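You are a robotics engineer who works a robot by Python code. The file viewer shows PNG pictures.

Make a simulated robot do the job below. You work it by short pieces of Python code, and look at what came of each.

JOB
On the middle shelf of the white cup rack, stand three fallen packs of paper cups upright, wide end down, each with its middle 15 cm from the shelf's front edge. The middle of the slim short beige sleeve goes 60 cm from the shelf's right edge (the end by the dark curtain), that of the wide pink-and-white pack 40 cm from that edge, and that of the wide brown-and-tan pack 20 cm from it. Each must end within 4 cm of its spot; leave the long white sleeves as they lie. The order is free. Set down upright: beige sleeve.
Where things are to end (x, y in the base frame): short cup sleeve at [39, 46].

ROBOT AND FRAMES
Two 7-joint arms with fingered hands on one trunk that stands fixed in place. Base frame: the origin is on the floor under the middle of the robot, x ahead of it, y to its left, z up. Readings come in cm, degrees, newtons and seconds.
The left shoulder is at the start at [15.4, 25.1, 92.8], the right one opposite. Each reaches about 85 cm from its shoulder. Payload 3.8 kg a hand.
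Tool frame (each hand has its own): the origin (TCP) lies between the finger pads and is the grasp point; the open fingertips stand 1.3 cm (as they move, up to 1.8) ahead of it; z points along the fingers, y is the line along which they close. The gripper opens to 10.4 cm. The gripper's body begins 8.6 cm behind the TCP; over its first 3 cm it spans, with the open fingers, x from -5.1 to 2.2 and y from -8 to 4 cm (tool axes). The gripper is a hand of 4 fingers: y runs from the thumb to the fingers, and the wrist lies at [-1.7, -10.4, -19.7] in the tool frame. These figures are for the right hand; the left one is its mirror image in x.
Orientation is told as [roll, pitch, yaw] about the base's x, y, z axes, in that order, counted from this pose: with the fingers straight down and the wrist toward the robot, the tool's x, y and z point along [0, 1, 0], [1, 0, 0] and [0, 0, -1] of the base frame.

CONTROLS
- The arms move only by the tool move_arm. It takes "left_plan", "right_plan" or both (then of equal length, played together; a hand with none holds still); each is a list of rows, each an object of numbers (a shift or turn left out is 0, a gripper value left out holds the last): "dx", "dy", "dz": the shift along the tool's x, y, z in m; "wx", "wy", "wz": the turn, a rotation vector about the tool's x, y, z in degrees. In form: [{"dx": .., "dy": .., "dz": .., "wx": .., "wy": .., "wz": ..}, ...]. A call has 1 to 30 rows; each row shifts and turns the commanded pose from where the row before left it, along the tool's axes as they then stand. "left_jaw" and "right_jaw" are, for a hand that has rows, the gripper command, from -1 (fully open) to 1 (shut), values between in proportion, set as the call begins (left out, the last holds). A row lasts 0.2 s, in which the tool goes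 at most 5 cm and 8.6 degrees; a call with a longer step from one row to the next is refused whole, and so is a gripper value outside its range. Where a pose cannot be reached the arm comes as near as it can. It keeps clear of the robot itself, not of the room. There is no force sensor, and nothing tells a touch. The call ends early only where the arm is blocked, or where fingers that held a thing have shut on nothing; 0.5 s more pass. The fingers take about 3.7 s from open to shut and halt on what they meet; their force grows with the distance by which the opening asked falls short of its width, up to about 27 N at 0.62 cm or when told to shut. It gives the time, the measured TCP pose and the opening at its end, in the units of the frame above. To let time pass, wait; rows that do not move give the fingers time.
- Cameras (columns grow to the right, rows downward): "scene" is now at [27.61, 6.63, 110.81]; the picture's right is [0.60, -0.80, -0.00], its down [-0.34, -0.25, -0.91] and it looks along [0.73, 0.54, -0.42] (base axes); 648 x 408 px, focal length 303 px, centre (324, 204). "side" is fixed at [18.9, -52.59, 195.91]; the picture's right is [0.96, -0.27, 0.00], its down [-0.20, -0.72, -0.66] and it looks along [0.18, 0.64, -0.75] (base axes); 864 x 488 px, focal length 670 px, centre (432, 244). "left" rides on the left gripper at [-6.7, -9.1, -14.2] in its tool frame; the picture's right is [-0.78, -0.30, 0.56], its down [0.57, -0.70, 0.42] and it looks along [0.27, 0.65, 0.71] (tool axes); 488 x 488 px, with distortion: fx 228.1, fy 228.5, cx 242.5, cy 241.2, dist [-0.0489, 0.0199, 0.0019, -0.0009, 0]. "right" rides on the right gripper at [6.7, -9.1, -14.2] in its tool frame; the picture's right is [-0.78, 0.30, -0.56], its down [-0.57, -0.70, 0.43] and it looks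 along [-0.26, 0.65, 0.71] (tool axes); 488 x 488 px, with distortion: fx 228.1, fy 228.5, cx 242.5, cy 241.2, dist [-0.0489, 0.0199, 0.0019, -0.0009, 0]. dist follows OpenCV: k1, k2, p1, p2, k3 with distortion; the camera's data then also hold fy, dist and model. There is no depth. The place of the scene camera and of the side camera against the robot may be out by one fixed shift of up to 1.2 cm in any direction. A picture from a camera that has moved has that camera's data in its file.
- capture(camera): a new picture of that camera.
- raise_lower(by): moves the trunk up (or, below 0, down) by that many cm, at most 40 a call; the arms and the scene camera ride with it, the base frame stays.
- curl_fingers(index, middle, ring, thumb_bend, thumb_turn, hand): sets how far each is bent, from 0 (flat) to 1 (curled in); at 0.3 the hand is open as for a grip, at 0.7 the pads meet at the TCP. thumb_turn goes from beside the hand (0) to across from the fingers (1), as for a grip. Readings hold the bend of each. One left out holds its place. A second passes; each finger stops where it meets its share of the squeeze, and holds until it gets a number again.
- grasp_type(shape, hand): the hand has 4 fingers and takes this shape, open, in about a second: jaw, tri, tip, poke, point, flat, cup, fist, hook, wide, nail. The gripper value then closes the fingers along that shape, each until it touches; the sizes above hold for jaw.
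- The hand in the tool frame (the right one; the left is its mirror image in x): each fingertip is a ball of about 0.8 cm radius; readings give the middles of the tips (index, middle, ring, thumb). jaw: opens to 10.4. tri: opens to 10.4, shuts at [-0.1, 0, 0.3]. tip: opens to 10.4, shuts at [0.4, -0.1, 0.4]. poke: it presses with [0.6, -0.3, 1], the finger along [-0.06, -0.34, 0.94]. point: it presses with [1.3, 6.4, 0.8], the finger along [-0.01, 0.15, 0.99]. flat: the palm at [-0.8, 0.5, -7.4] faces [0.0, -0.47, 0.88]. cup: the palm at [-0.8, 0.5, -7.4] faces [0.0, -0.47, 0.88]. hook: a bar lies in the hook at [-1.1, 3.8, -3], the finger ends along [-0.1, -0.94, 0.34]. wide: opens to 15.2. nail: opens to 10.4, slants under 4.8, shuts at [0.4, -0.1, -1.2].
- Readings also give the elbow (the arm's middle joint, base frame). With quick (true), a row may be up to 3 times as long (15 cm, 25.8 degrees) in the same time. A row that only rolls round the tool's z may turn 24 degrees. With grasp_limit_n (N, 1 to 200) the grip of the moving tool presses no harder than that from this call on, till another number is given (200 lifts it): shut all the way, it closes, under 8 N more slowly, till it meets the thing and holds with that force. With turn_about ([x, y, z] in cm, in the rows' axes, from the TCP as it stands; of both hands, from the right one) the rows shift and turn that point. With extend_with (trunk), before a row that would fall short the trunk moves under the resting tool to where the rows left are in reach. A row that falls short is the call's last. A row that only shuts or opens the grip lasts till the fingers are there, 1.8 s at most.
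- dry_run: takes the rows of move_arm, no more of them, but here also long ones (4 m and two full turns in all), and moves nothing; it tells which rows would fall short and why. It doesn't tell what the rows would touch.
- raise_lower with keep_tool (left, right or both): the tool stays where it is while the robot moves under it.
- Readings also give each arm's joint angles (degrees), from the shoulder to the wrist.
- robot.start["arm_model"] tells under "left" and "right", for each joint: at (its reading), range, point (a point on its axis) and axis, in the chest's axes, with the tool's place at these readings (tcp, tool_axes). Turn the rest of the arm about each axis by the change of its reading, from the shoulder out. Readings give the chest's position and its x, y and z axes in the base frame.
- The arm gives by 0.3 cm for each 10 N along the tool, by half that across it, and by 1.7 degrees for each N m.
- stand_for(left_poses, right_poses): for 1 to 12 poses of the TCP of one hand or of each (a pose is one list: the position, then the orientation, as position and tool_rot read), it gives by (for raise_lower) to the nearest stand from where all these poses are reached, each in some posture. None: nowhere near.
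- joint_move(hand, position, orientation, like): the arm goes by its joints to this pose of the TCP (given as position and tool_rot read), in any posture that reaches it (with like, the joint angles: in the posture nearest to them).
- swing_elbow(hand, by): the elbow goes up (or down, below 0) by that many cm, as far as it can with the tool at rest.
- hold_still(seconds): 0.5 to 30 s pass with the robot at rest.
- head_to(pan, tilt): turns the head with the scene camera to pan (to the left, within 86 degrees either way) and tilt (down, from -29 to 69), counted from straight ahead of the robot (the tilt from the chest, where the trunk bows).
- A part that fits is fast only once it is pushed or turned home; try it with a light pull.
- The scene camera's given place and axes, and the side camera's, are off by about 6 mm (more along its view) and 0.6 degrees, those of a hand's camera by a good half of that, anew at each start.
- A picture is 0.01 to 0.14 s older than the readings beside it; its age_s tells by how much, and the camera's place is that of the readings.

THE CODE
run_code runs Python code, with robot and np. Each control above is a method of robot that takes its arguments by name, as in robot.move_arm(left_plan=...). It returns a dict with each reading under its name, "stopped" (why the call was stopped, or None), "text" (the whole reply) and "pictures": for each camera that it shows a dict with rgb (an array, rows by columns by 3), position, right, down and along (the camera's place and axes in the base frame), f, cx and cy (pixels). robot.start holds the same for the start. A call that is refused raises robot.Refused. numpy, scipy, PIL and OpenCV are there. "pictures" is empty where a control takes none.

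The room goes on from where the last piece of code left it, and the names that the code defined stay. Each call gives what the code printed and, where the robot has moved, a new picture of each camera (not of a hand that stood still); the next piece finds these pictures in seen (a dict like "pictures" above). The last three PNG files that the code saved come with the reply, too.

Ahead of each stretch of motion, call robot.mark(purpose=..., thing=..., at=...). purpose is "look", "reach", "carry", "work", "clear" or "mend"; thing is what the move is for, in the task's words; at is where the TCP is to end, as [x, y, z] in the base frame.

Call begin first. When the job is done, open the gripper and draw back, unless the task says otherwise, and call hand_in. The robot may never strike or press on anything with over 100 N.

Request:
begin()

```text
The code runs in /workdir/runs/start0.
time: 0.0
left_position: [38.47, 47.01, 105.32]
left_tool_rot: [-0.1, 0.1, 0.0]
left_width: 10.35
left_shape: jaw
left_bend: [0.3, 0.3, 0.3, 0.3, 0.98]
left_fingertips: [[-1.2, 5.86, 0.26], [1.17, 6.03, 0.42], [3.47, 5.99, 0.01], [-0.07, -6.05, 0.11]]
left_joint angles: [38.0, 97.0, 49.5, 106.5, 105.8, -115.4, 24.2]
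left_elbow: [15.91, 56.71, 99.2]
right_position: [50.02, -2.16, 103.05]
right_tool_rot: [-0.2, 0.1, 0.0]
right_width: 10.37
right_shape: jaw
right_bend: [0.3, 0.3, 0.3, 0.3, 0.98]
right_fingertips: [[1.25, 5.91, 0.27], [-1.09, 6.02, 0.4], [-3.48, 5.92, 0.03], [0.0, -5.99, 0.11]]
right_joint angles: [142.7, 15.5, -65.7, 101.9, -90.8, 113.3, -94.9]
right_elbow: [41.83, -31.08, 110.46]
trunk travel left (down, up): [-8.5, 67.1]
chest position: [13.89, 0.21, 93.38]
chest axes: [[0.9311, -0.0001, -0.3646], [-0.0004, 1.0, -0.0014], [0.3646, 0.0015, 0.9311]]
head pan, tilt: [36.6, 24.8]
at 0 s; pictures: scene, right, left, side
```

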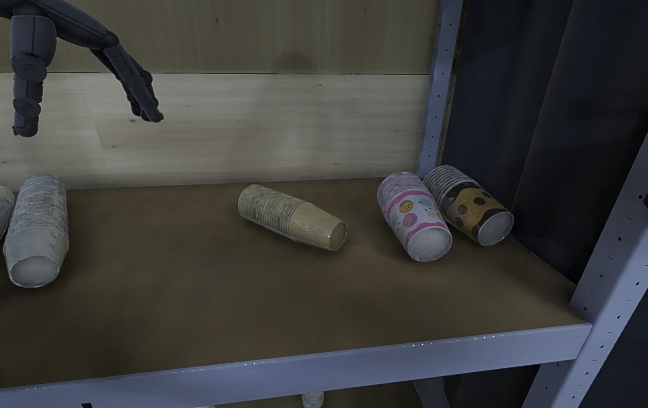

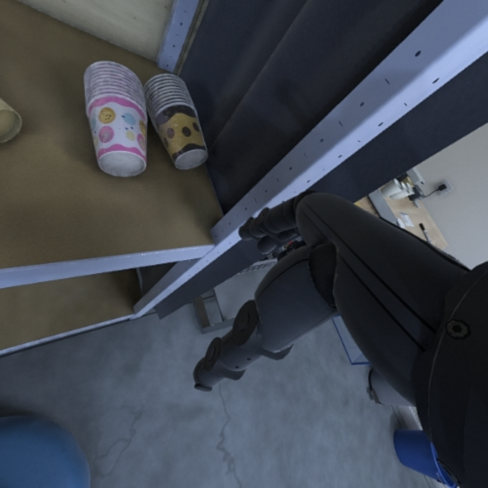

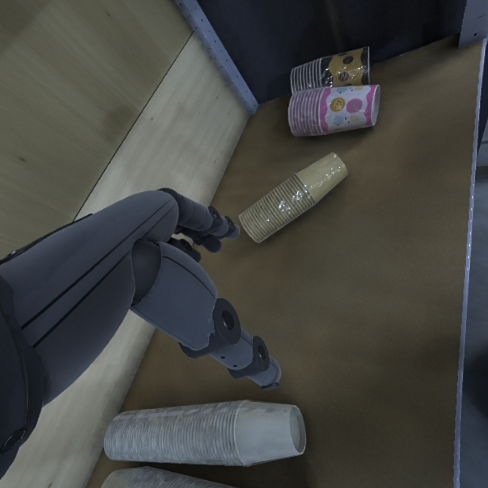

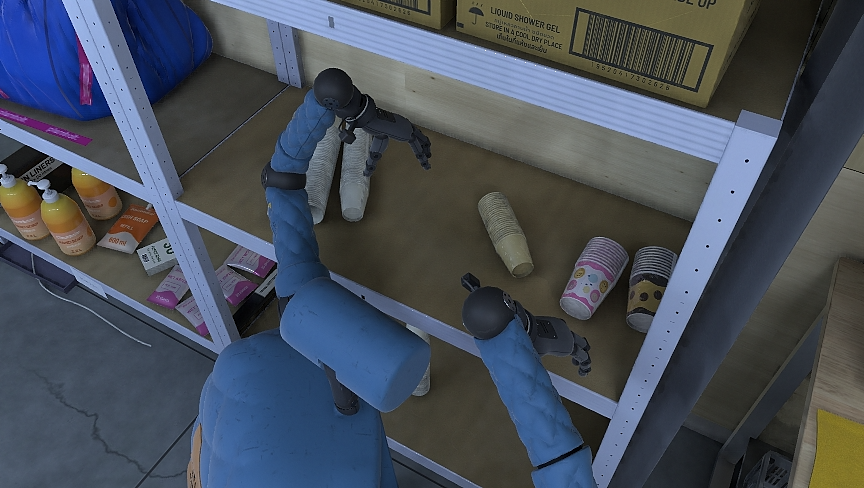

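```python
import numpy as np, cv2, json
from PIL import Image
S=robot.start
print(S.keys())
for k,v in S['pictures'].items():
    print(k,{a:b for a,b in v.items() if a!='rgb'})
print(S['arm_model'])
P0=S['pictures']
for k,v in P0.items():
    Image.fromarray(v['rgb']).resize((v['rgb'].shape[1]*2,v['rgb'].shape[0]*2),Image.LANCZOS).save(f'p0_{k}.png')
print([m for m in dir(robot) if not m.startswith('_')])
```

```text
dict_keys(['stopped', 'text', 'time', 'left_position', 'left_tool_rot', 'left_width', 'left_shape', 'left_bend', 'left_fingertips', 'left_joint angles', 'left_elbow', 'right_position', 'right_tool_rot', 'right_width', 'right_shape', 'right_bend', 'right_fingertips', 'right_joint angles', 'right_elbow', 'trunk travel left (down, up)', 'chest position', 'chest axes', 'head pan, tilt', 'pictures', 'arm_model'])
scene {'position': array([ 27.61,   6.63, 110.81]), 'right': array([ 0.5961, -0.8029, -0.0015]), 'down': array([-0.3406, -0.2512, -0.906 ]), 'along': array([ 0.727 ,  0.5407, -0.4232]), 'f': 302.7, 'cx': 324.0, 'cy': 204.0, 'age_s': 0.045}
right {'position': array([ 40.97,   4.45, 117.44]), 'right': array([ 0.2987, -0.7752,  0.5566]), 'down': array([-0.701 , -0.5739, -0.4232]), 'along': array([ 0.6475, -0.2638, -0.7149]), 'f': 228.1, 'cx': 242.5, 'cy': 241.2, 'fy': 228.5, 'dist': array([-0.0489,  0.0199,  0.0019, -0.0009,  0.    ]), 'model': 'radial', 'age_s': 0.039}
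left {'position': array([ 29.45,  40.48, 119.52]), 'right': array([-0.2968, -0.7768, -0.5553]), 'down': array([-0.7016,  0.5719, -0.425 ]), 'along': array([ 0.6478,  0.2635, -0.7148]), 'f': 228.1, 'cx': 242.5, 'cy': 241.2, 'fy': 228.5, 'dist': array([-0.0489,  0.0199,  0.0019, -0.0009,  0.    ]), 'model': 'radial', 'age_s': 0.026}
side {'position': array([ 18.9 , -52.59, 195.91]), 'right': array([ 0.9631, -0.2693,  0.    ]), 'down': array([-0.2021, -0.7229, -0.6607]), 'along': array([ 0.1779,  0.6363, -0.7506]), 'f': 670.4, 'cx': 432.0, 'cy': 244.0, 'age_s': 0.051}
{'left': {'at': [38.01, 96.98, 49.45, 106.47, 105.79, -115.44, 24.16], 'range': [[-66.0, 170.0], [-23.0, 147.0], [-147.0, 147.0], [2.0, 144.0], [-164.0, 164.0], [-115.0, 115.0], [-172.0, 172.0]], 'point': [[1.55, 18.03, 0.01], [1.55, 24.93, 0.02], [0.81, 34.53, 0.96], [-0.77, 56.65, 6.08], [-0.35, 55.86, 16.01], [0.93, 48.35, 34.76], [5.62, 48.35, 31.89]], 'axis': [[0.0005, -1.0, -0.0013], [0.7851, -0.0004, 0.6193], [0.0758, -0.9924, -0.0967], [0.9962, 0.0796, -0.0359], [-0.063, 0.3711, -0.9264], [-0.213, -0.9119, -0.3508], [-0.8534, -0.0012, 0.5213]], 'slides': [False, False, False, False, False, False, False], 'tcp': [17.87, 46.7, 20.32], 'tool_axes': [[-0.0005, 1.0, 0.0016], [0.9299, -0.0002, 0.3678], [0.3678, 0.0017, -0.9299]]}, 'right': {'at': [142.72, 15.48, -65.74, 101.94, -90.77, 113.32, -94.85], 'range': [[-66.0, 170.0], [-23.0, 147.0], [-147.0, 147.0], [2.0, 144.0], [-164.0, 164.0], [-115.0, 115.0], [-172.0, 172.0]], 'point': [[1.57, -18.29, -0.04], [1.57, -25.2, -0.04], [7.19, -27.78, 7.39], [19.75, -31.22, 26.06], [18.48, -22.75, 31.17], [12.44, -4.25, 36.72], [17.14, -4.24, 33.85]], 'axis': [[0.0005, -1.0, -0.0013], [0.7984, 0.0012, -0.6021], [0.5804, -0.2676, 0.7691], [-0.7937, -0.3969, 0.4609],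 [-0.2981, 0.9143, 0.2741], [-0.5195, 0.0855, -0.8502], [0.8534, 0.0015, -0.5213]], 'slides': [False, False, False, False, False, False, False], 'tcp': [29.38, -2.54, 22.28], 'tool_axes': [[-0.0008, 1.0, 0.0015], [0.9299, 0.0002, 0.3678], [0.3678, 0.0017, -0.9299]]}}
['Refused', 'start']
at 0 s; pictures: p0_right.png, p0_left.png, p0_side.png
```

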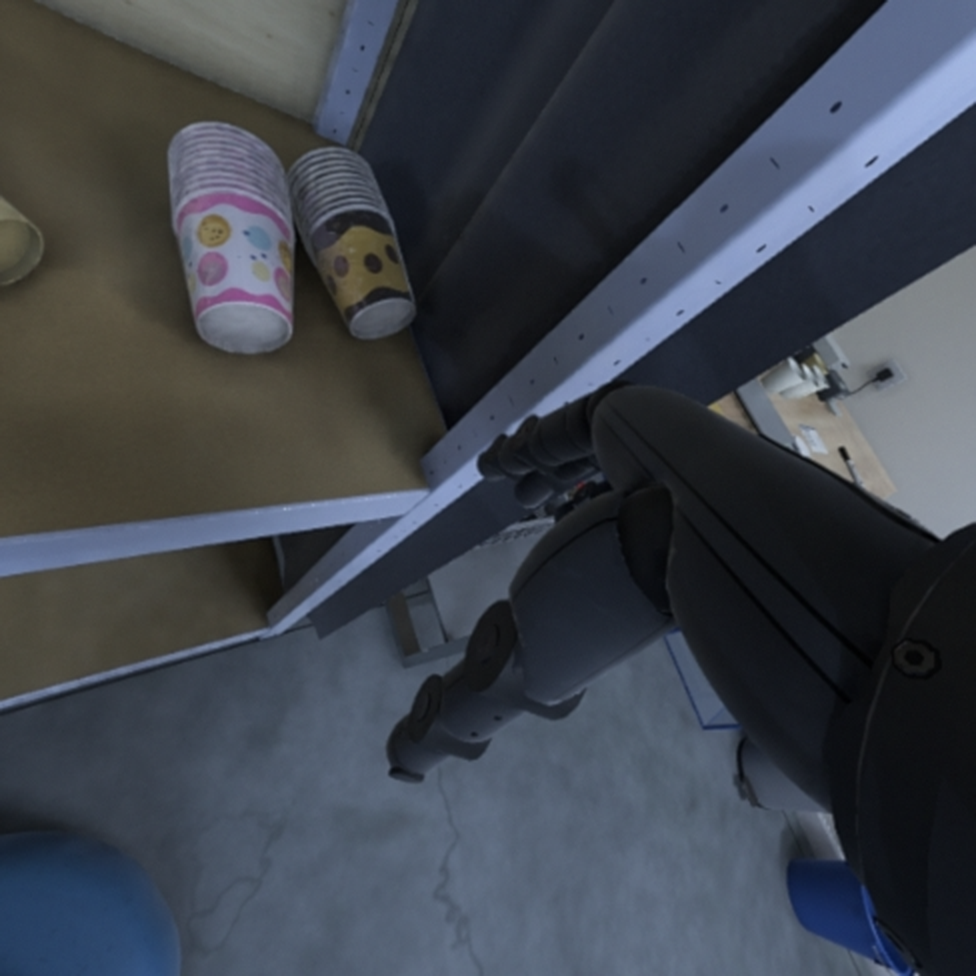

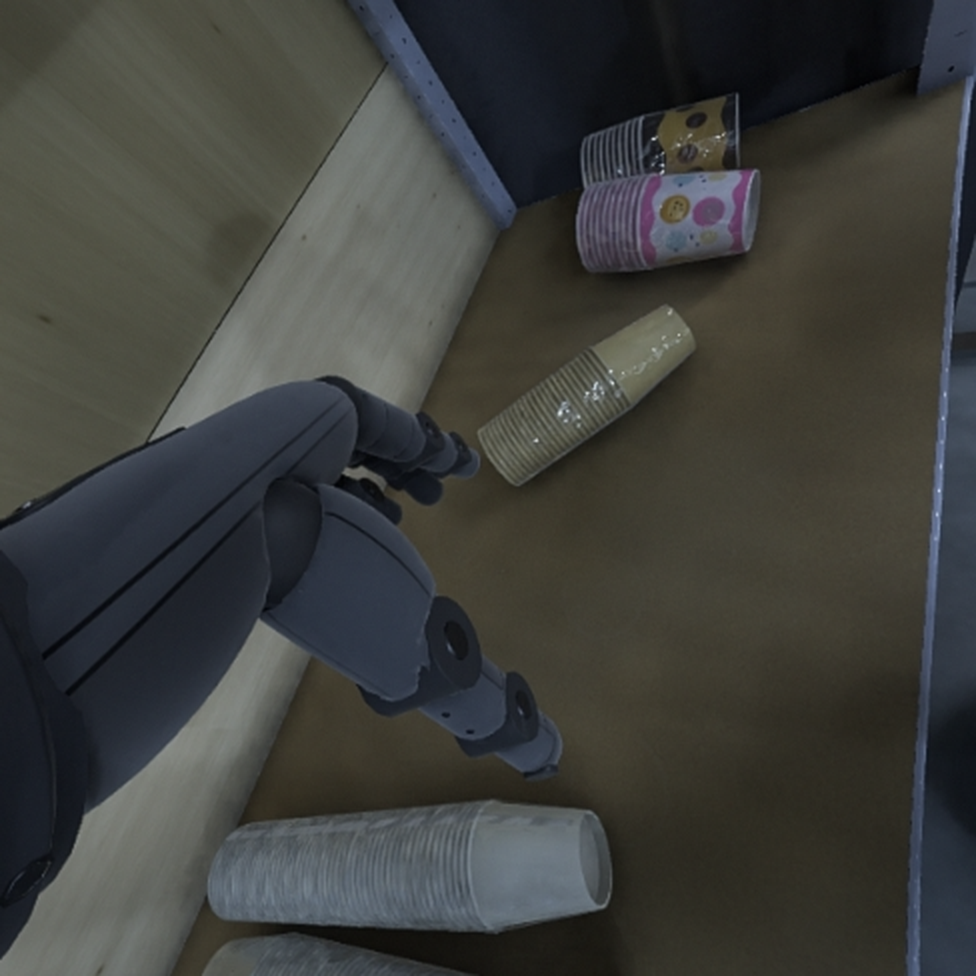

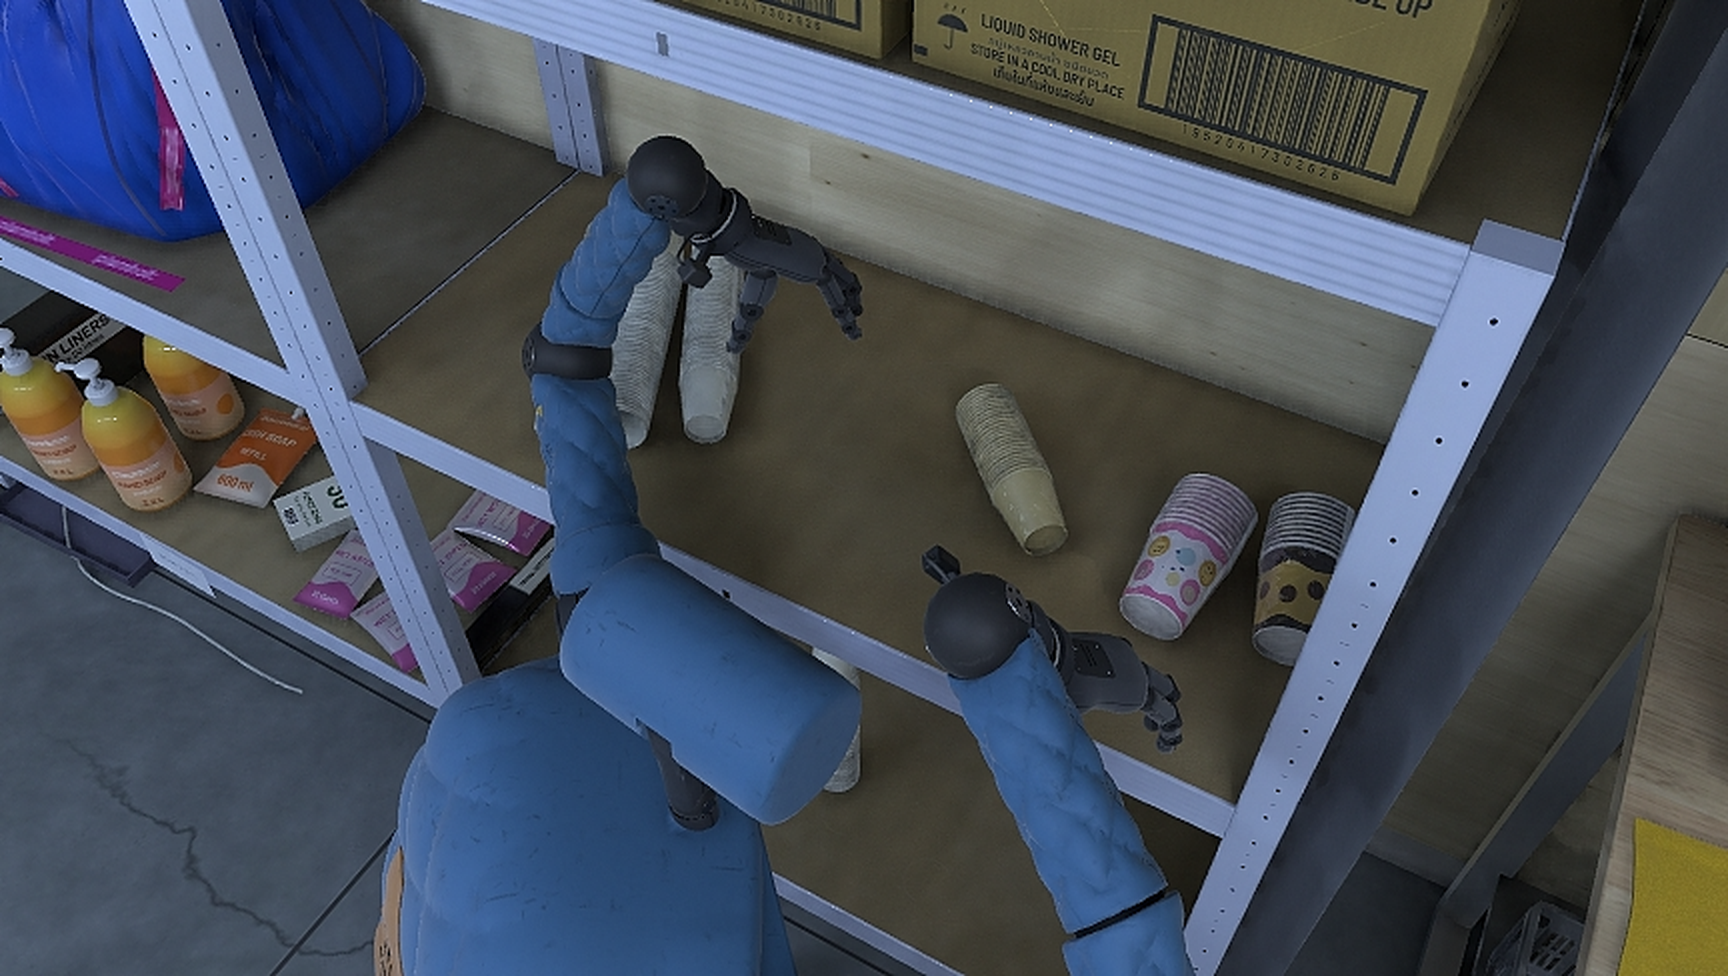

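```python
def crop(pic,x0,y0,x1,y1,s,name,grid=20,gain=1.0):
    im=pic['rgb'] if isinstance(pic,dict) else pic
    c=im[y0:y1,x0:x1]
    c=np.clip(255*(c/255.)**(1/gain),0,255).astype(np.uint8)
    c=cv2.resize(c,None,fx=s,fy=s,interpolation=cv2.INTER_CUBIC)
    c=np.ascontiguousarray(c)
    if grid:
        for x in range((x0//grid+1)*grid,x1,grid):
            X=int((x-x0)*s); cv2.line(c,(X,0),(X,8),(255,255,0),1); cv2.putText(c,str(x),(X-12,20),0,0.4,(255,255,0),1)
            for y in range((y0//grid+1)*grid,y1,grid):
                cv2.circle(c,(X,int((y-y0)*s)),1,(0,255,255),-1)
        for y in range((y0//grid+1)*grid,y1,grid):
            Y=int((y-y0)*s); cv2.line(c,(0,Y),(8,Y),(255,255,0),1); cv2.putText(c,str(y),(10,Y+4),0,0.4,(255,255,0),1)
    Image.fromarray(c).save(name)
crop(P0['scene'],220,140,540,290,5,'a.png',gain=1.4)
crop(P0['scene'],0,0,648,408,2.5,'b.png',grid=50,gain=1.4)
crop(P0['side'],460,170,700,350,6,'c.png',gain=1.4)
```

```text
at 0 s; pictures: a.png, b.png, c.png
```

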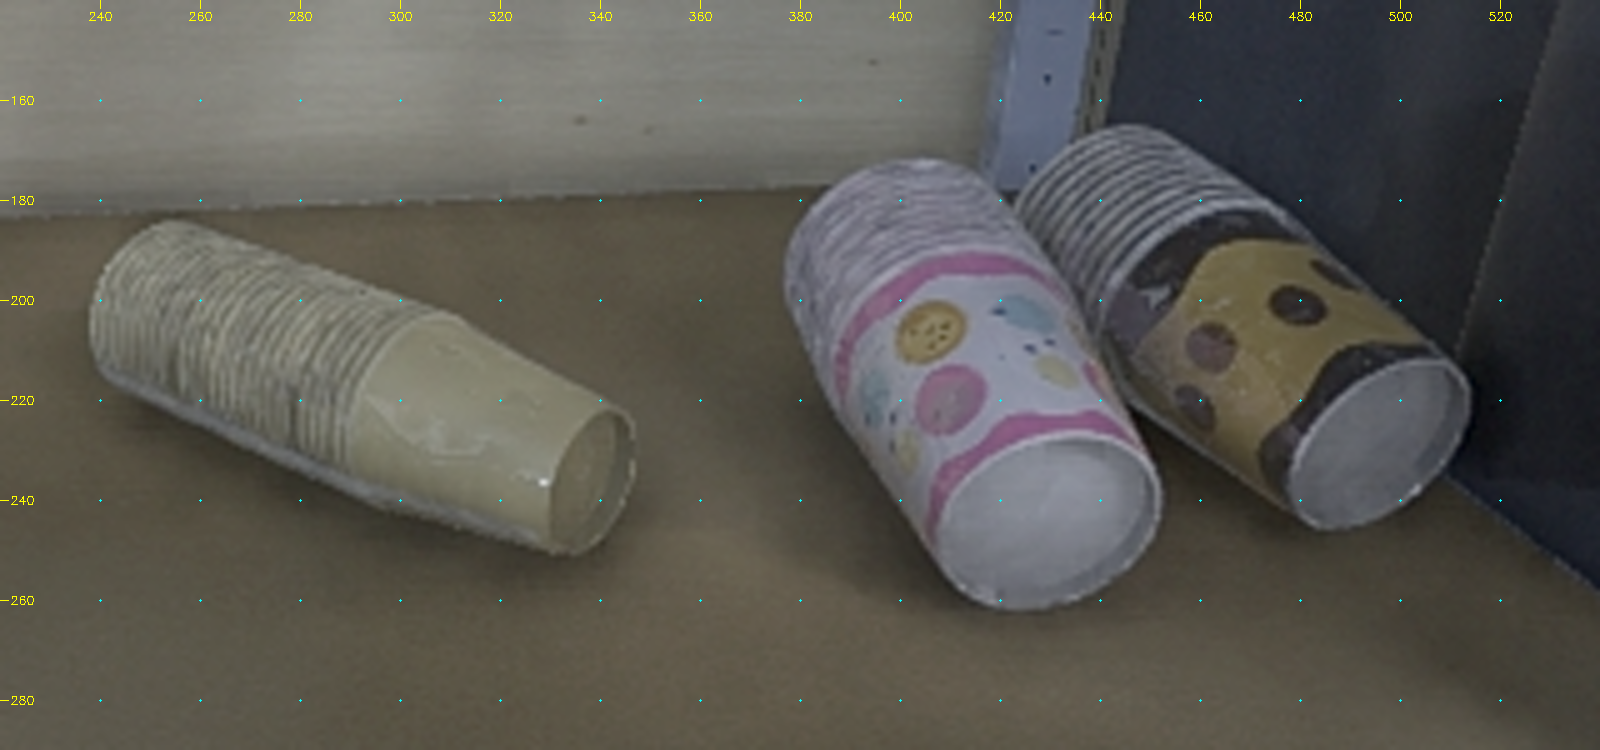

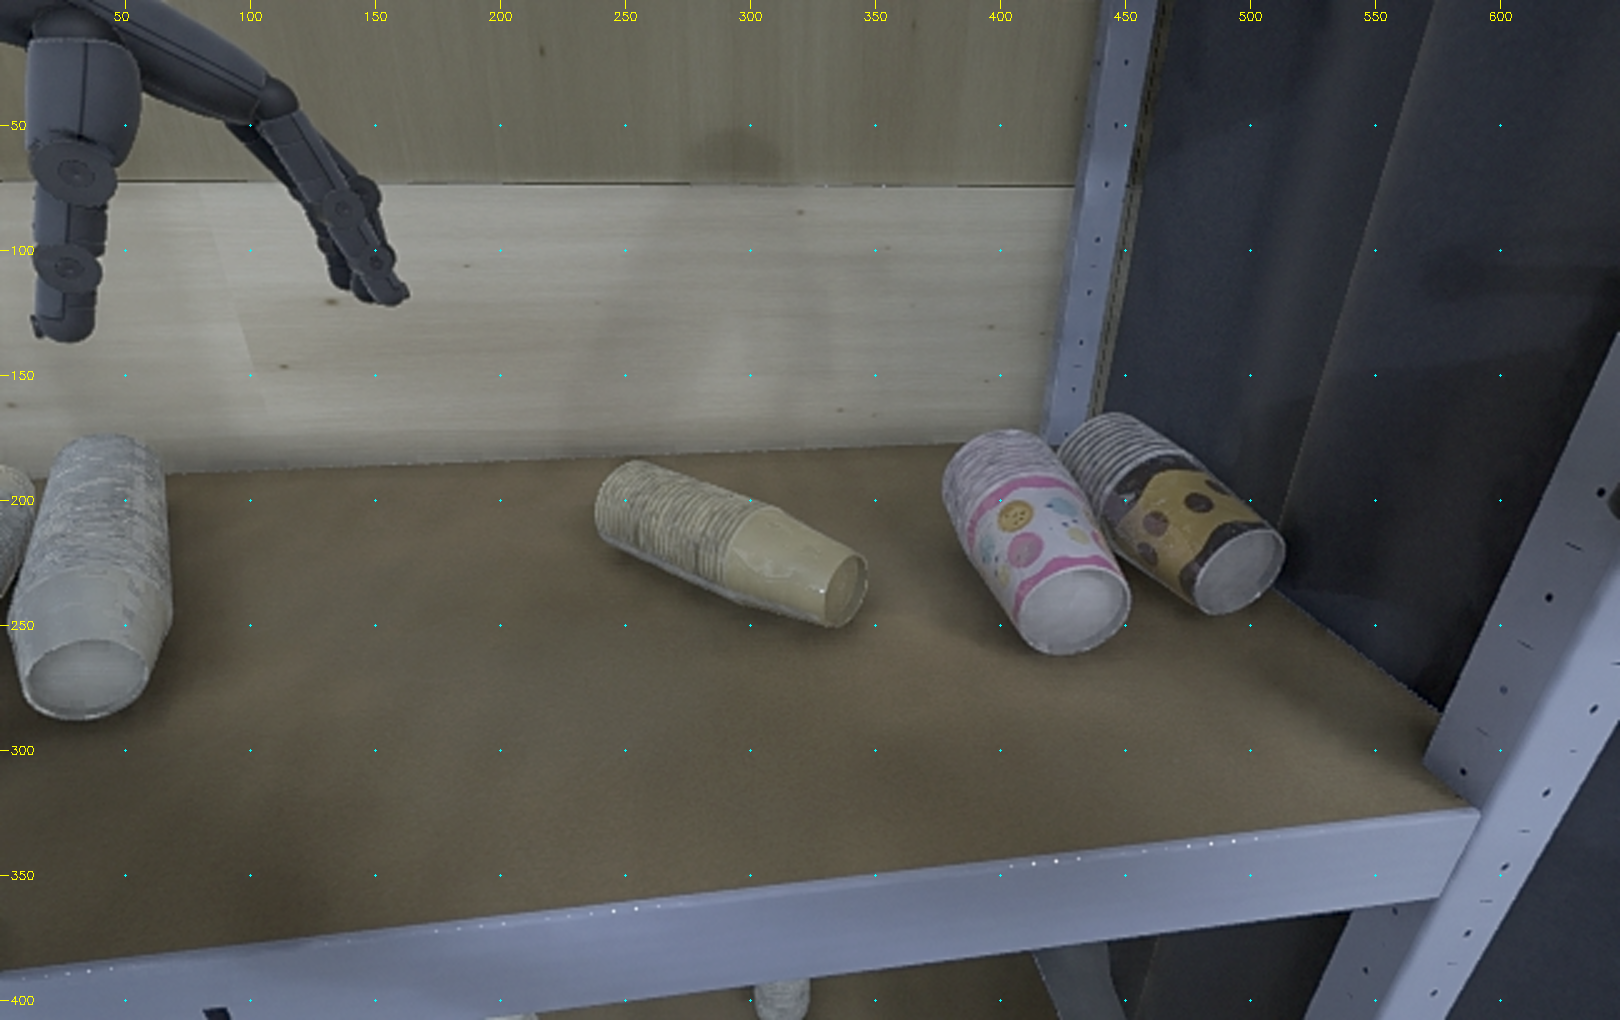

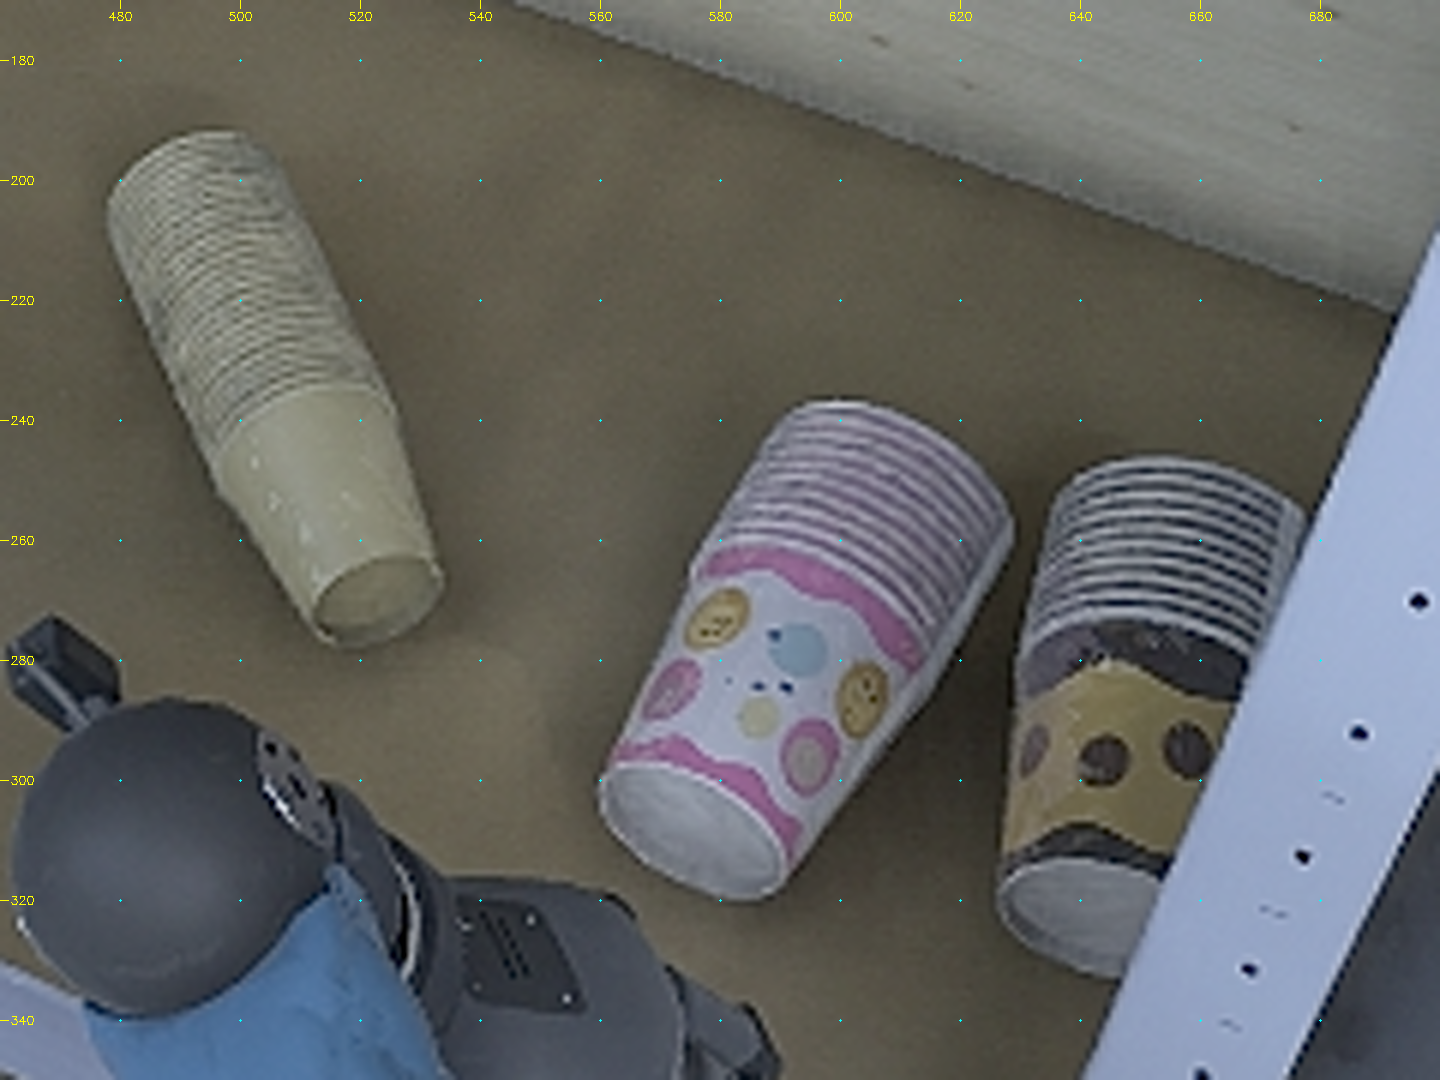

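```python
crop(P0['left'],220,30,400,260,6,'a.png',gain=1.4)
crop(P0['right'],0,40,260,280,5,'b.png',gain=1.4)
def ray(p,u,v):
    if 'dist' in p and p['dist'] is not None:
        K=np.array([[p['f'],0,p['cx']],[0,p['fy'],p['cy']],[0,0,1.]])
        x,y=cv2.undistortPoints(np.array([[[u,v]]],float),K,np.array(p['dist'],float))[0,0]
    else:
        x=(u-p['cx'])/p['f'];y=(v-p['cy'])/p['f']
    d=np.array(p['along'])+x*np.array(p['right'])+y*np.array(p['down'])
    return np.array(p['position'],float),d/np.linalg.norm(d)
def proj(p,X):
    X=np.atleast_2d(np.array(X,float))-p['position']
    c=np.stack([X@p['right'],X@p['down'],X@p['along']],1)
    x=c[:,0]/c[:,2];y=c[:,1]/c[:,2]
    if 'dist' in p and p['dist'] is not None:
        k1,k2,p1,p2,k3=p['dist'];r2=x*x+y*y
        f=1+k1*r2+k2*r2*r2
        x,y=x*f+2*p1*x*y+p2*(r2+2*x*x), y*f+p1*(r2+2*y*y)+2*p2*x*y
        return np.stack([p['cx']+p['f']*x,p['cy']+p['fy']*y],1)
    return np.stack([p['cx']+p['f']*x,p['cy']+p['f']*y],1)
def tri(obs):
    A=np.zeros((3,3));b=np.zeros(3);rs=[]
    for p,u,v in obs:
        o,d=ray(p,u,v);M=np.eye(3)-np.outer(d,d);A+=M;b+=M@o;rs.append((o,d))
    X=np.linalg.solve(A,b)
    return X.round(2),[round(float(np.linalg.norm(np.cross(X-o,d))),2) for o,d in rs]
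def onz(p,u,v,z):
    o,d=ray(p,u,v);return o+d*(z-o[2])/d[2]
sc,sd,L,R=P0['scene'],P0['side'],P0['left'],P0['right']
print('pink bottom',tri([(sc,429.7,244),(sd,575.5,308.5),(R,122,164)]))
print('pink cookie',tri([(sc,406,206.5),(sd,579.5,273),(R,106.5,115.5),(L,337.5,104.5)]))
print('pink pinkdot',tri([(sc,410,220),(sd,572,285),(R,106,134.5),(L,354.5,106)]))
print('brown bottom',tri([(sc,495.5,229),(sd,642,323),(R,191,159)]))
print('brown dot',tri([(sc,479.5,201),(sd,644,296.7),(R,186.5,131.5),(L,348,60)]))
print('beige bottom',tri([(sc,338.3,236),(sd,523,270),(L,340.5,162)]))
print('front right corner',tri([(sc,591,323.5),(R,215,245),(sd,617.5,403)]))
print('post inner foot',tri([(sc,569.5,304),(R,210.5,230.5),(L,459,47)]))
```

```text
pink bottom (array([68.26, 17.  , 85.52]), [0.41, 0.51, 0.56])
pink cookie (array([70.74, 22.33, 89.58]), [0.22, 0.43, 0.51, 0.05])
pink pinkdot (array([68.41, 20.52, 88.62]), [0.26, 0.46, 0.5, 0.12])
brown bottom (array([79.73,  9.89, 85.54]), [0.17, 0.26, 0.2])
brown dot (array([80.7 , 13.23, 89.5 ]), [0.11, 0.27, 0.29, 0.16])
beige bottom (array([61.53, 28.86, 85.95]), [0.44, 0.38, 0.18])
front right corner (array([68.55, -3.48, 81.86]), [0.4, 0.49, 0.18])
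post inner foot (array([69.71, -1.01, 82.9 ]), [0.25, 0.32, 0.08])
at 0 s; pictures: a.png, b.png
```

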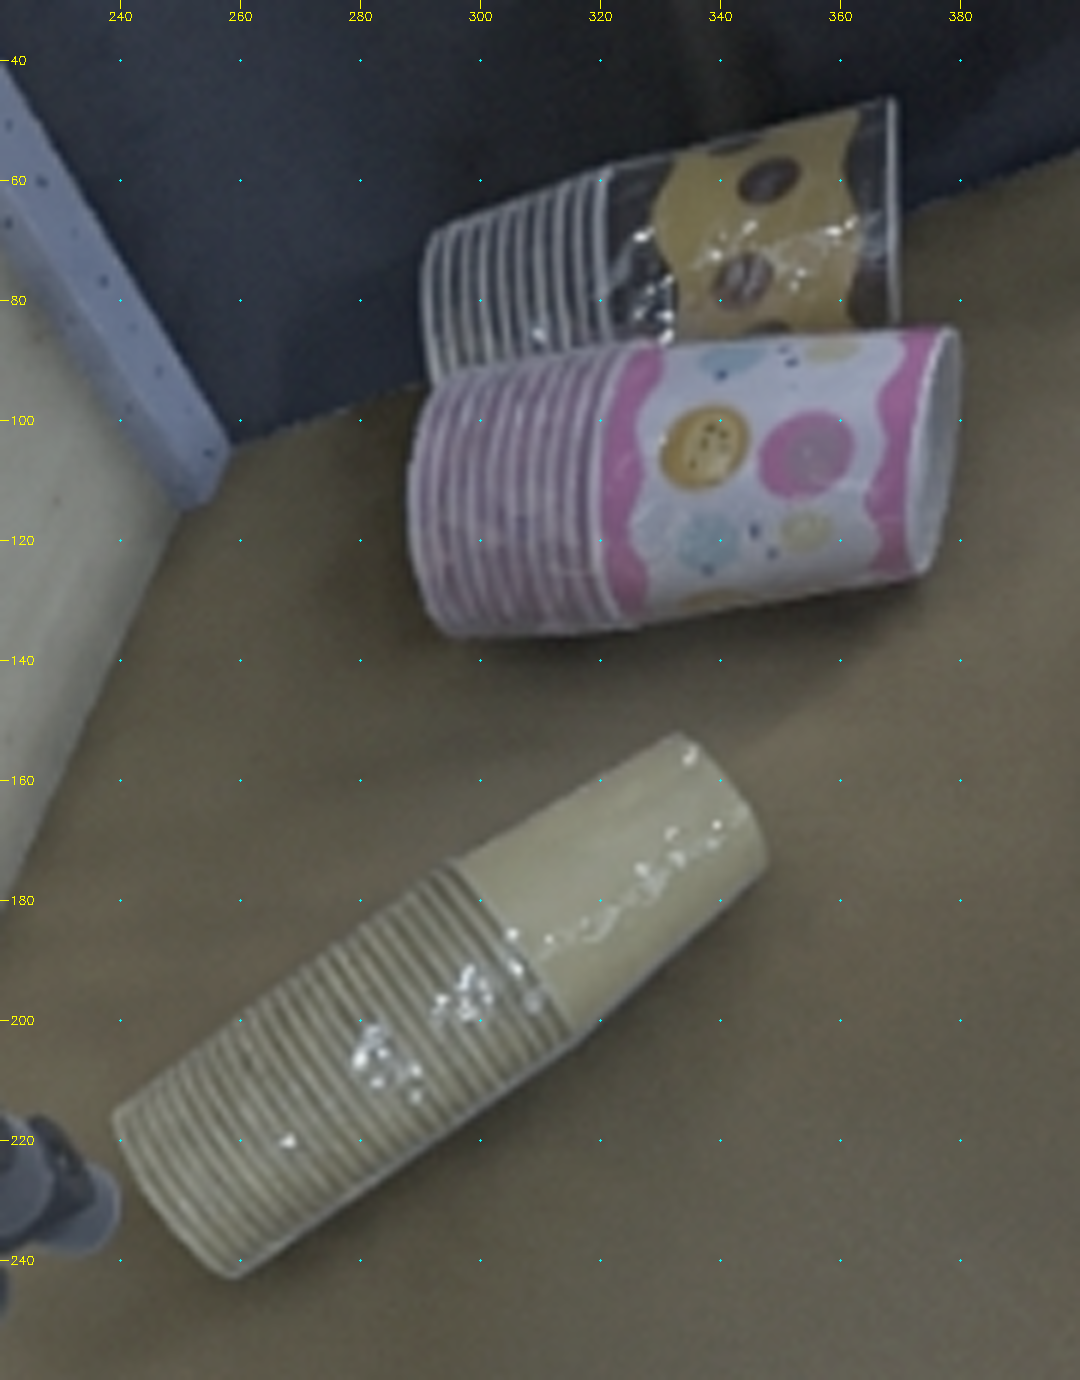

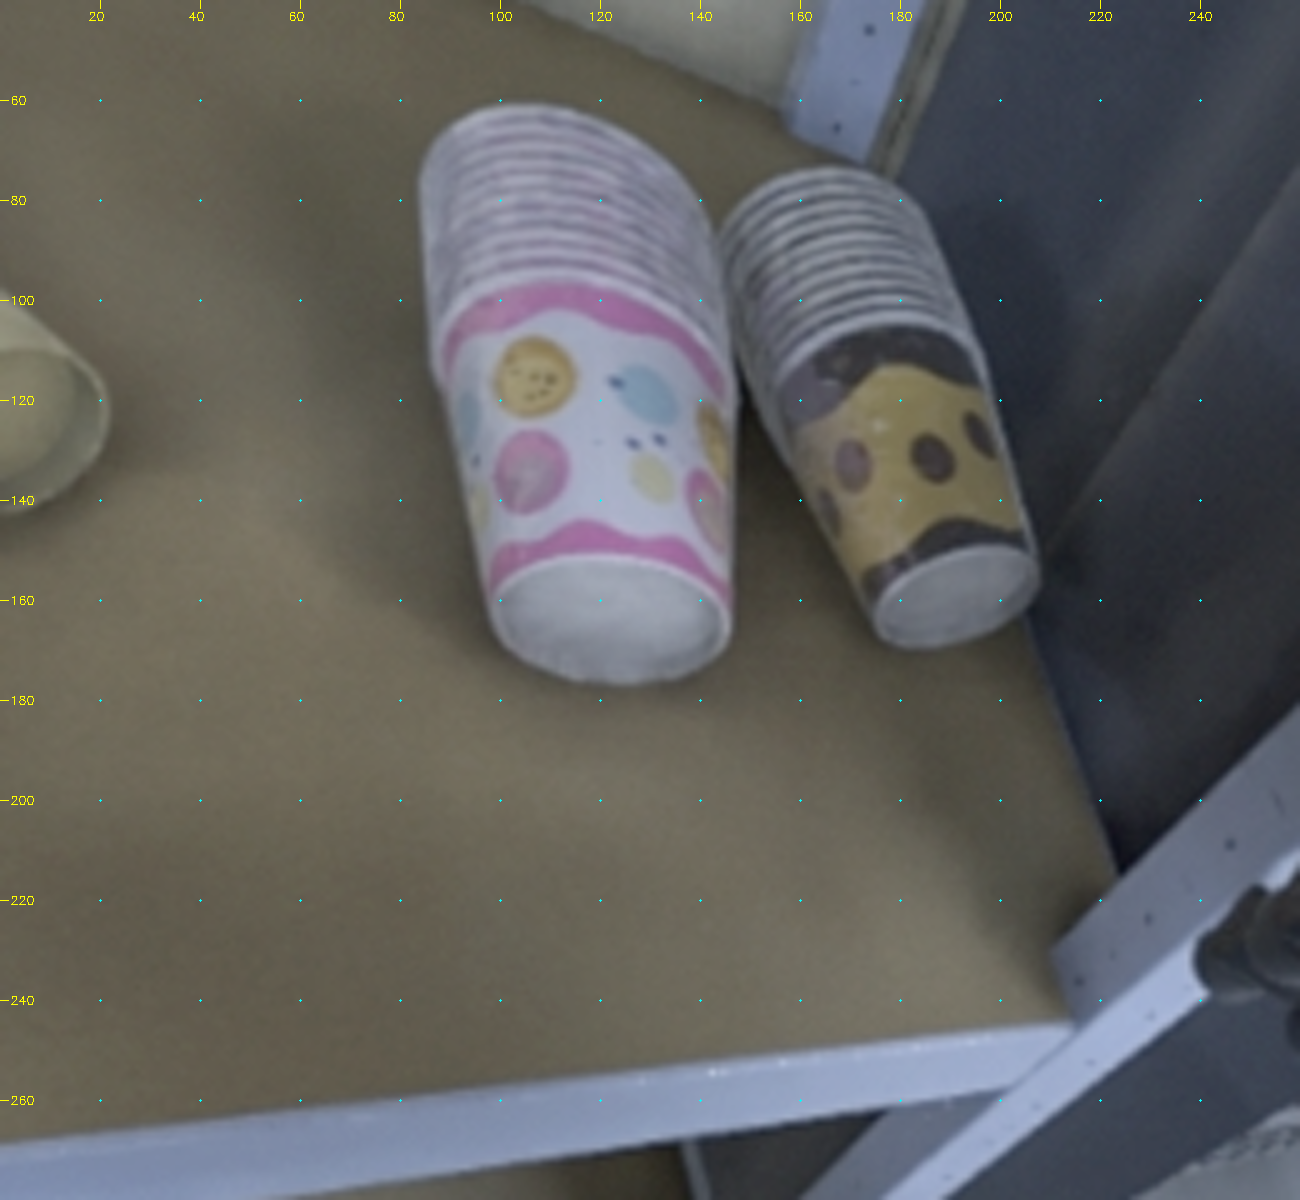

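```python
from scipy.optimize import least_squares
from scipy.spatial.transform import Rotation as Rot
from scipy.spatial import ConvexHull
edges={
'front':{'scene':[(20,386.5),(200,364),(400,342.5),(580,323.5)],'right':[(10,268.3),(100,257),(200,245.5)],'left':[(481,50),(474,140),(465,255),(454,470)],'side':[(182,202),(265,240),(340,275),(450,325),(560,376),(612,400)]},
'right':{'scene':[(512,237),(538,256.5),(575,284)],'right':[(207,168),(215,191),(223,214)],'left':[(262,103),(288,94.5),(375,64),(398,56),(455,34)]},
'back':{'scene':[(80,189),(230,183.3),(300,180.5),(375,177.7)],'right':[(110,42),(154,62),(30,3)],'left':[(249,117),(222,177),(125,400)],'side':[(550,171),(620,197),(690,221.5)]}}
for z in (82,):
  for e,dd in edges.items():
    for c,pts in dd.items():
        print(e,c,[onz(P0[c],u,v,z)[:2].round(1).tolist() for u,v in pts])
```

```text
front scene [[25.3, 42.2], [37.3, 30.2], [52.4, 14.3], [68.0, -2.1]]
front right [[47.6, 17.0], [54.2, 10.5], [65.8, -1.1]]
front left [[66.5, -1.8], [51.9, 12.7], [38.3, 26.5], [21.7, 42.9]]
front side [[-8.2, 73.0], [9.6, 55.4], [24.2, 40.7], [43.5, 21.7], [60.5, 4.6], [68.0, -2.7]]
right scene [[86.0, 7.4], [81.6, 3.1], [76.7, -1.7]]
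right right [[85.0, 6.7], [80.4, 2.2], [76.1, -2.0]]
right left [[108.4, 28.7], [101.1, 22.0], [84.3, 5.3], [80.9, 2.1], [74.5, -4.5]]
back scene [[47.7, 98.3], [72.7, 71.1], [85.3, 57.6], [99.2, 42.3]]
back right [[99.6, 42.7], [106.3, 34.8], [90.8, 53.0]]
back left [[107.1, 34.8], [89.6, 52.3], [45.3, 96.3]]
back side [[80.9, 59.5], [93.6, 46.3], [105.7, 34.5]]
at 0 s; pictures: none, as the robot has not moved
```

```python
def cv(x0,y0,s,pts): return [(x0+a/s,y0+b/s) for a,b in pts]
sil={
'beige':{'scene':cv(220,140,5,[(90,320),(97,275),(130,235),(175,220),(300,264),(450,313),(540,363),(620,408),(636,455),(620,515),(570,555),(470,533),(360,500),(230,440),(105,375)]),
 'side':cv(460,170,6,[(107,210),(130,165),(200,131),(250,135),(275,165),(330,275),(395,405),(420,490),(444,580),(410,630),(345,647),(315,630),(265,560),(215,485),(160,355)]),
 'left':cv(220,30,6,[(112,1118),(280,985),(450,858),(560,797),(680,733),(735,785),(768,855),(670,955),(575,1042),(400,1165),(235,1278),(165,1215)]),
 'right':cv(0,40,5,[(5,293),(85,355),(110,410),(85,475),(15,512)])},
'pink':{'scene':cv(220,140,5,[(785,265),(810,205),(865,168),(925,158),(985,185),(1060,290),(1150,450),(1162,500),(1130,568),(1030,610),(960,590),(890,490),(830,400)]),
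 'side':cv(460,170,6,[(790,410),(845,399),(930,425),(995,480),(1014,530),(975,615),(930,705),(860,790),(785,885),(735,900),(650,870),(599,800),(640,690),(692,570),(740,485)]),
 'left':cv(220,30,6,[(445,382),(415,440),(407,520),(425,600),(455,636),(620,629),(780,601),(925,573),(952,490),(962,380),(945,327),(790,332),(630,340)]),
 'right':cv(0,40,5,[(419,185),(450,125),(520,103),(610,120),(690,190),(720,255),(738,390),(734,520),(730,630),(690,673),(620,686),(540,668),(492,618),(465,500),(435,375)])},
'brown':{'scene':cv(220,140,5,[(1020,195),(1070,143),(1135,124),(1185,140),(1280,208),(1370,290),(1455,365),(1471,410),(1430,487),(1340,529),(1295,515),(1200,450)]),
 'side':cv(460,170,6,[(1060,495),(1110,465),(1175,456),(1250,473),(1300,505),(1035,580),(1017,670),(1007,790),(997,895),(1030,950),(1110,977)]),
 'left':cv(220,30,6,[(422,290),(435,232),(520,198),(605,165),(750,130),(890,97),(900,200),(900,300),(430,370)]),
 'right':cv(0,40,5,[(725,220),(770,180),(830,167),(895,180),(925,215),(980,345),(1012,455),(1040,575),(1005,620),(920,649),(878,630),(830,540),(785,460)])}}
feats=[{'scene':(406,206.5),'side':(579.5,273),'right':(107,115.3),'left':(337.5,104.5)},
{'scene':(410,220),'side':(572,285),'right':(106,134.5),'left':(352,105.7)},
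{'scene':(479.5,201),'side':(644,296.7),'right':(186.7,131.7),'left':(348,60)},
{'scene':(419.6,202.4),'side':(589,276),'right':(123,116.4),'left':(340.2,92.3)},
{'scene':(462,209.4),'side':(632.2,295),'right':(170.6,133),'left':(344,76.5)},
{'scene':(569.5,304),'right':(210.5,230),'left':(459,47)}]
cams=['scene','side','left','right']
def adj(p,e):
    q=dict(p);Rm=Rot.from_rotvec(np.radians(e[3:])).as_matrix()
    q['position']=p['position']+e[:3]
    for k in('right','down','along'): q[k]=Rm@p[k]
    return q
def packpts(par,n=72):
    # wide-end centre, yaw, pitch of axis (wide->narrow), R, r, L, Lc
    x,y,z,yaw,pit,Rr,r,Ln,Lc=par
    yaw,pit=np.radians([yaw,pit])
    a=np.array([np.cos(yaw)*np.cos(pit),np.sin(yaw)*np.cos(pit),np.sin(pit)])
    u=np.array([-np.sin(yaw),np.cos(yaw),0]);v=np.cross(a,u)
    t=np.linspace(0,2*np.pi,n,endpoint=False);c=np.outer(np.cos(t),u)+np.outer(np.sin(t),v)
    o=np.array([x,y,z])
    return np.vstack([o+Rr*c,o+Lc*a+Rr*c,o+Ln*a+r*c])
def silres(p,X,pts):
    h=ConvexHull(proj(p,X));E=h.equations
    return (np.array(pts)@E[:,:2].T+E[:,2]).max(1)
x0=np.r_[np.zeros(24),82,45,46,-55.5,100,
 [61,46,85,-90,0,3.2,2.4,18,11],[78,27,86,-135,0,4.6,3.5,15,7],[87,22,86,-120,0,4.6,3.5,15,7],
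 np.concatenate([tri([(P0[c],*f[c]) for c in f])[0] for f in feats])]
def res(x):
    C={c:adj(P0[c],x[6*i:6*i+6]) for i,c in enumerate(cams)}
    r=[]
    for i,c in enumerate(cams):
        s=(0.7,0.45) if i<2 else (0.25,0.25)
        r+=list(x[6*i:6*i+3]/s[0])+list(x[6*i+3:6*i+6]/s[1])
    z,th,df,dr,db=x[24:29];th=np.radians(th);n=np.array([np.cos(th),np.sin(th),0]);t=np.array([-np.sin(th),np.cos(th),0])
    for e,(nn,d,tt) in {'front':(n,df,t),'right':(t,dr,n),'back':(n,db,t)}.items():
        for c,pts in edges[e].items():
            for u,v in pts:
                o,dd=ray(C[c],u,v);N=np.cross(nn*d+[0,0,z]-o,tt);N/=np.linalg.norm(N)
                r.append(N@dd*C[c]['f']/1.5)
    for j,k in enumerate(['beige','pink','brown']):
        X=packpts(x[29+9*j:38+9*j])
        for c,pts in sil[k].items(): r+=list(silres(C[c],X,pts)/0.8)
    for j,f in enumerate(feats):
        for c in f: r+=list((proj(C[c],x[56+3*j:59+3*j])[0]-f[c])/0.8)
    return np.array(r)
o=least_squares(res,x0,loss='soft_l1');x=o.x
np.set_printoptions(precision=2,suppress=True,linewidth=160)
print(np.sqrt(np.mean(o.fun**2)));print(x[:24].reshape(4,6));print(x[24:29]);print(x[29:56].reshape(3,9));print(x[56:].reshape(-1,3))
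FIT=x.copy()
```

```text
0.40071037167958834
[[-1.44 -0.29  0.34 -0.27 -0.45  0.46]
 [-0.44 -0.05  0.1   0.45  0.28 -0.07]
 [-0.02 -0.11  0.   -0.06  0.01 -0.09]
 [ 0.18  0.17 -0.06 -0.02  0.02  0.01]]
[ 83.07  44.76  45.71 -54.03  98.63]
[[  60.85   49.95   86.61  -90.6    -0.57    3.51    2.47   20.75   13.57]
 [  79.2    27.54   88.23 -138.38   -6.89    4.57    3.42   16.22    7.01]
 [  88.27   22.61   88.14 -126.83   -6.39    4.68    3.43   16.12    5.99]]
[[69.93 22.44 90.17]
 [67.76 20.75 89.13]
 [79.65 13.39 90.17]
 [71.1  20.72 90.97]
 [78.59 15.58 88.38]
 [69.58 -1.04 83.07]]
at 0 s; pictures: none, as the robot has not moved
```

```python
C0={c:adj(P0[c],FIT[6*i:6*i+6]) for i,c in enumerate(cams)}
th=np.radians(FIT[25]);nS=np.array([np.cos(th),np.sin(th),0]);tS=np.array([-np.sin(th),np.cos(th),0]);DF=FIT[26]
def onplane(p,u,v,n,d):
    o,dd=ray(p,u,v);return o+dd*(d-o@n)/(dd@n)
for uv in [(215,1),(500,92),(717,162),(735,124),(330,1),(617,402),(680,250),(178,202),(120,90),(768,140),(640,410)]:
    X=onplane(C0['side'],*uv,nS,DF);print(uv,X,'t',X@tS)
crop(P0['scene'],0,0,180,150,7,'a.png',gain=2)
crop(P0['side'],300,55,450,190,8,'b.png',gain=2)
crop(P0['side'],450,260,610,390,8,'c.png',gain=2)
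r=robot.dry_run(left_plan=[{'dy':0.2,'dx':-0.05,'dz':0.1}]);print(r)
r=robot.stand_for(left_poses=[[82.5,15,87.5,0,0,-37]]);print(r)
```

```text
(215, 1) [ 11.85  52.97 142.34] t 29.26733359807177
(500, 92) [ 47.21  17.32 142.35] t -20.942117267353634
(717, 162) [ 67.51  -3.16 142.26] t -49.77873039856764
(735, 124) [ 67.68  -3.33 148.06] t -50.017634528344324
(330, 1) [ 28.21  36.47 148.38] t 6.031525283164159
(617, 402) [67.34 -2.98 83.18] t -49.53030673709532
(680, 250) [ 67.43  -3.08 126.17] t -49.6709042582795
(178, 202) [-10.18  75.19  82.33] t 60.55633920917984
(120, 90) [-13.22  78.25 113.16] t 64.87089549959485
(768, 140) [ 70.41  -6.09 147.29] t -53.90258225520068
(640, 410) [70.3  -5.97 84.  ] t -53.73750594540915
{'stopped': None, 'text': 'every row is in reach\nleft fingertips at the last pose, as now bent (base frame): [[64.3, 40.7, 95.2], [64.4, 43.0, 95.1], [64.4, 45.4, 95.5], [52.4, 41.9, 95.4]]', 'every row is in reach': '', 'left fingertips at the last pose, as now bent (base frame)': [[64.3, 40.7, 95.2], [64.4, 43.0, 95.1], [64.4, 45.4, 95.5], [52.4, 41.9, 95.4]], 'pictures': {}}
{'stopped': None, 'text': 'by: None', 'by': None, 'pictures': {}}
at 0 s; pictures: scene, side, a.png, b.png, c.png
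```

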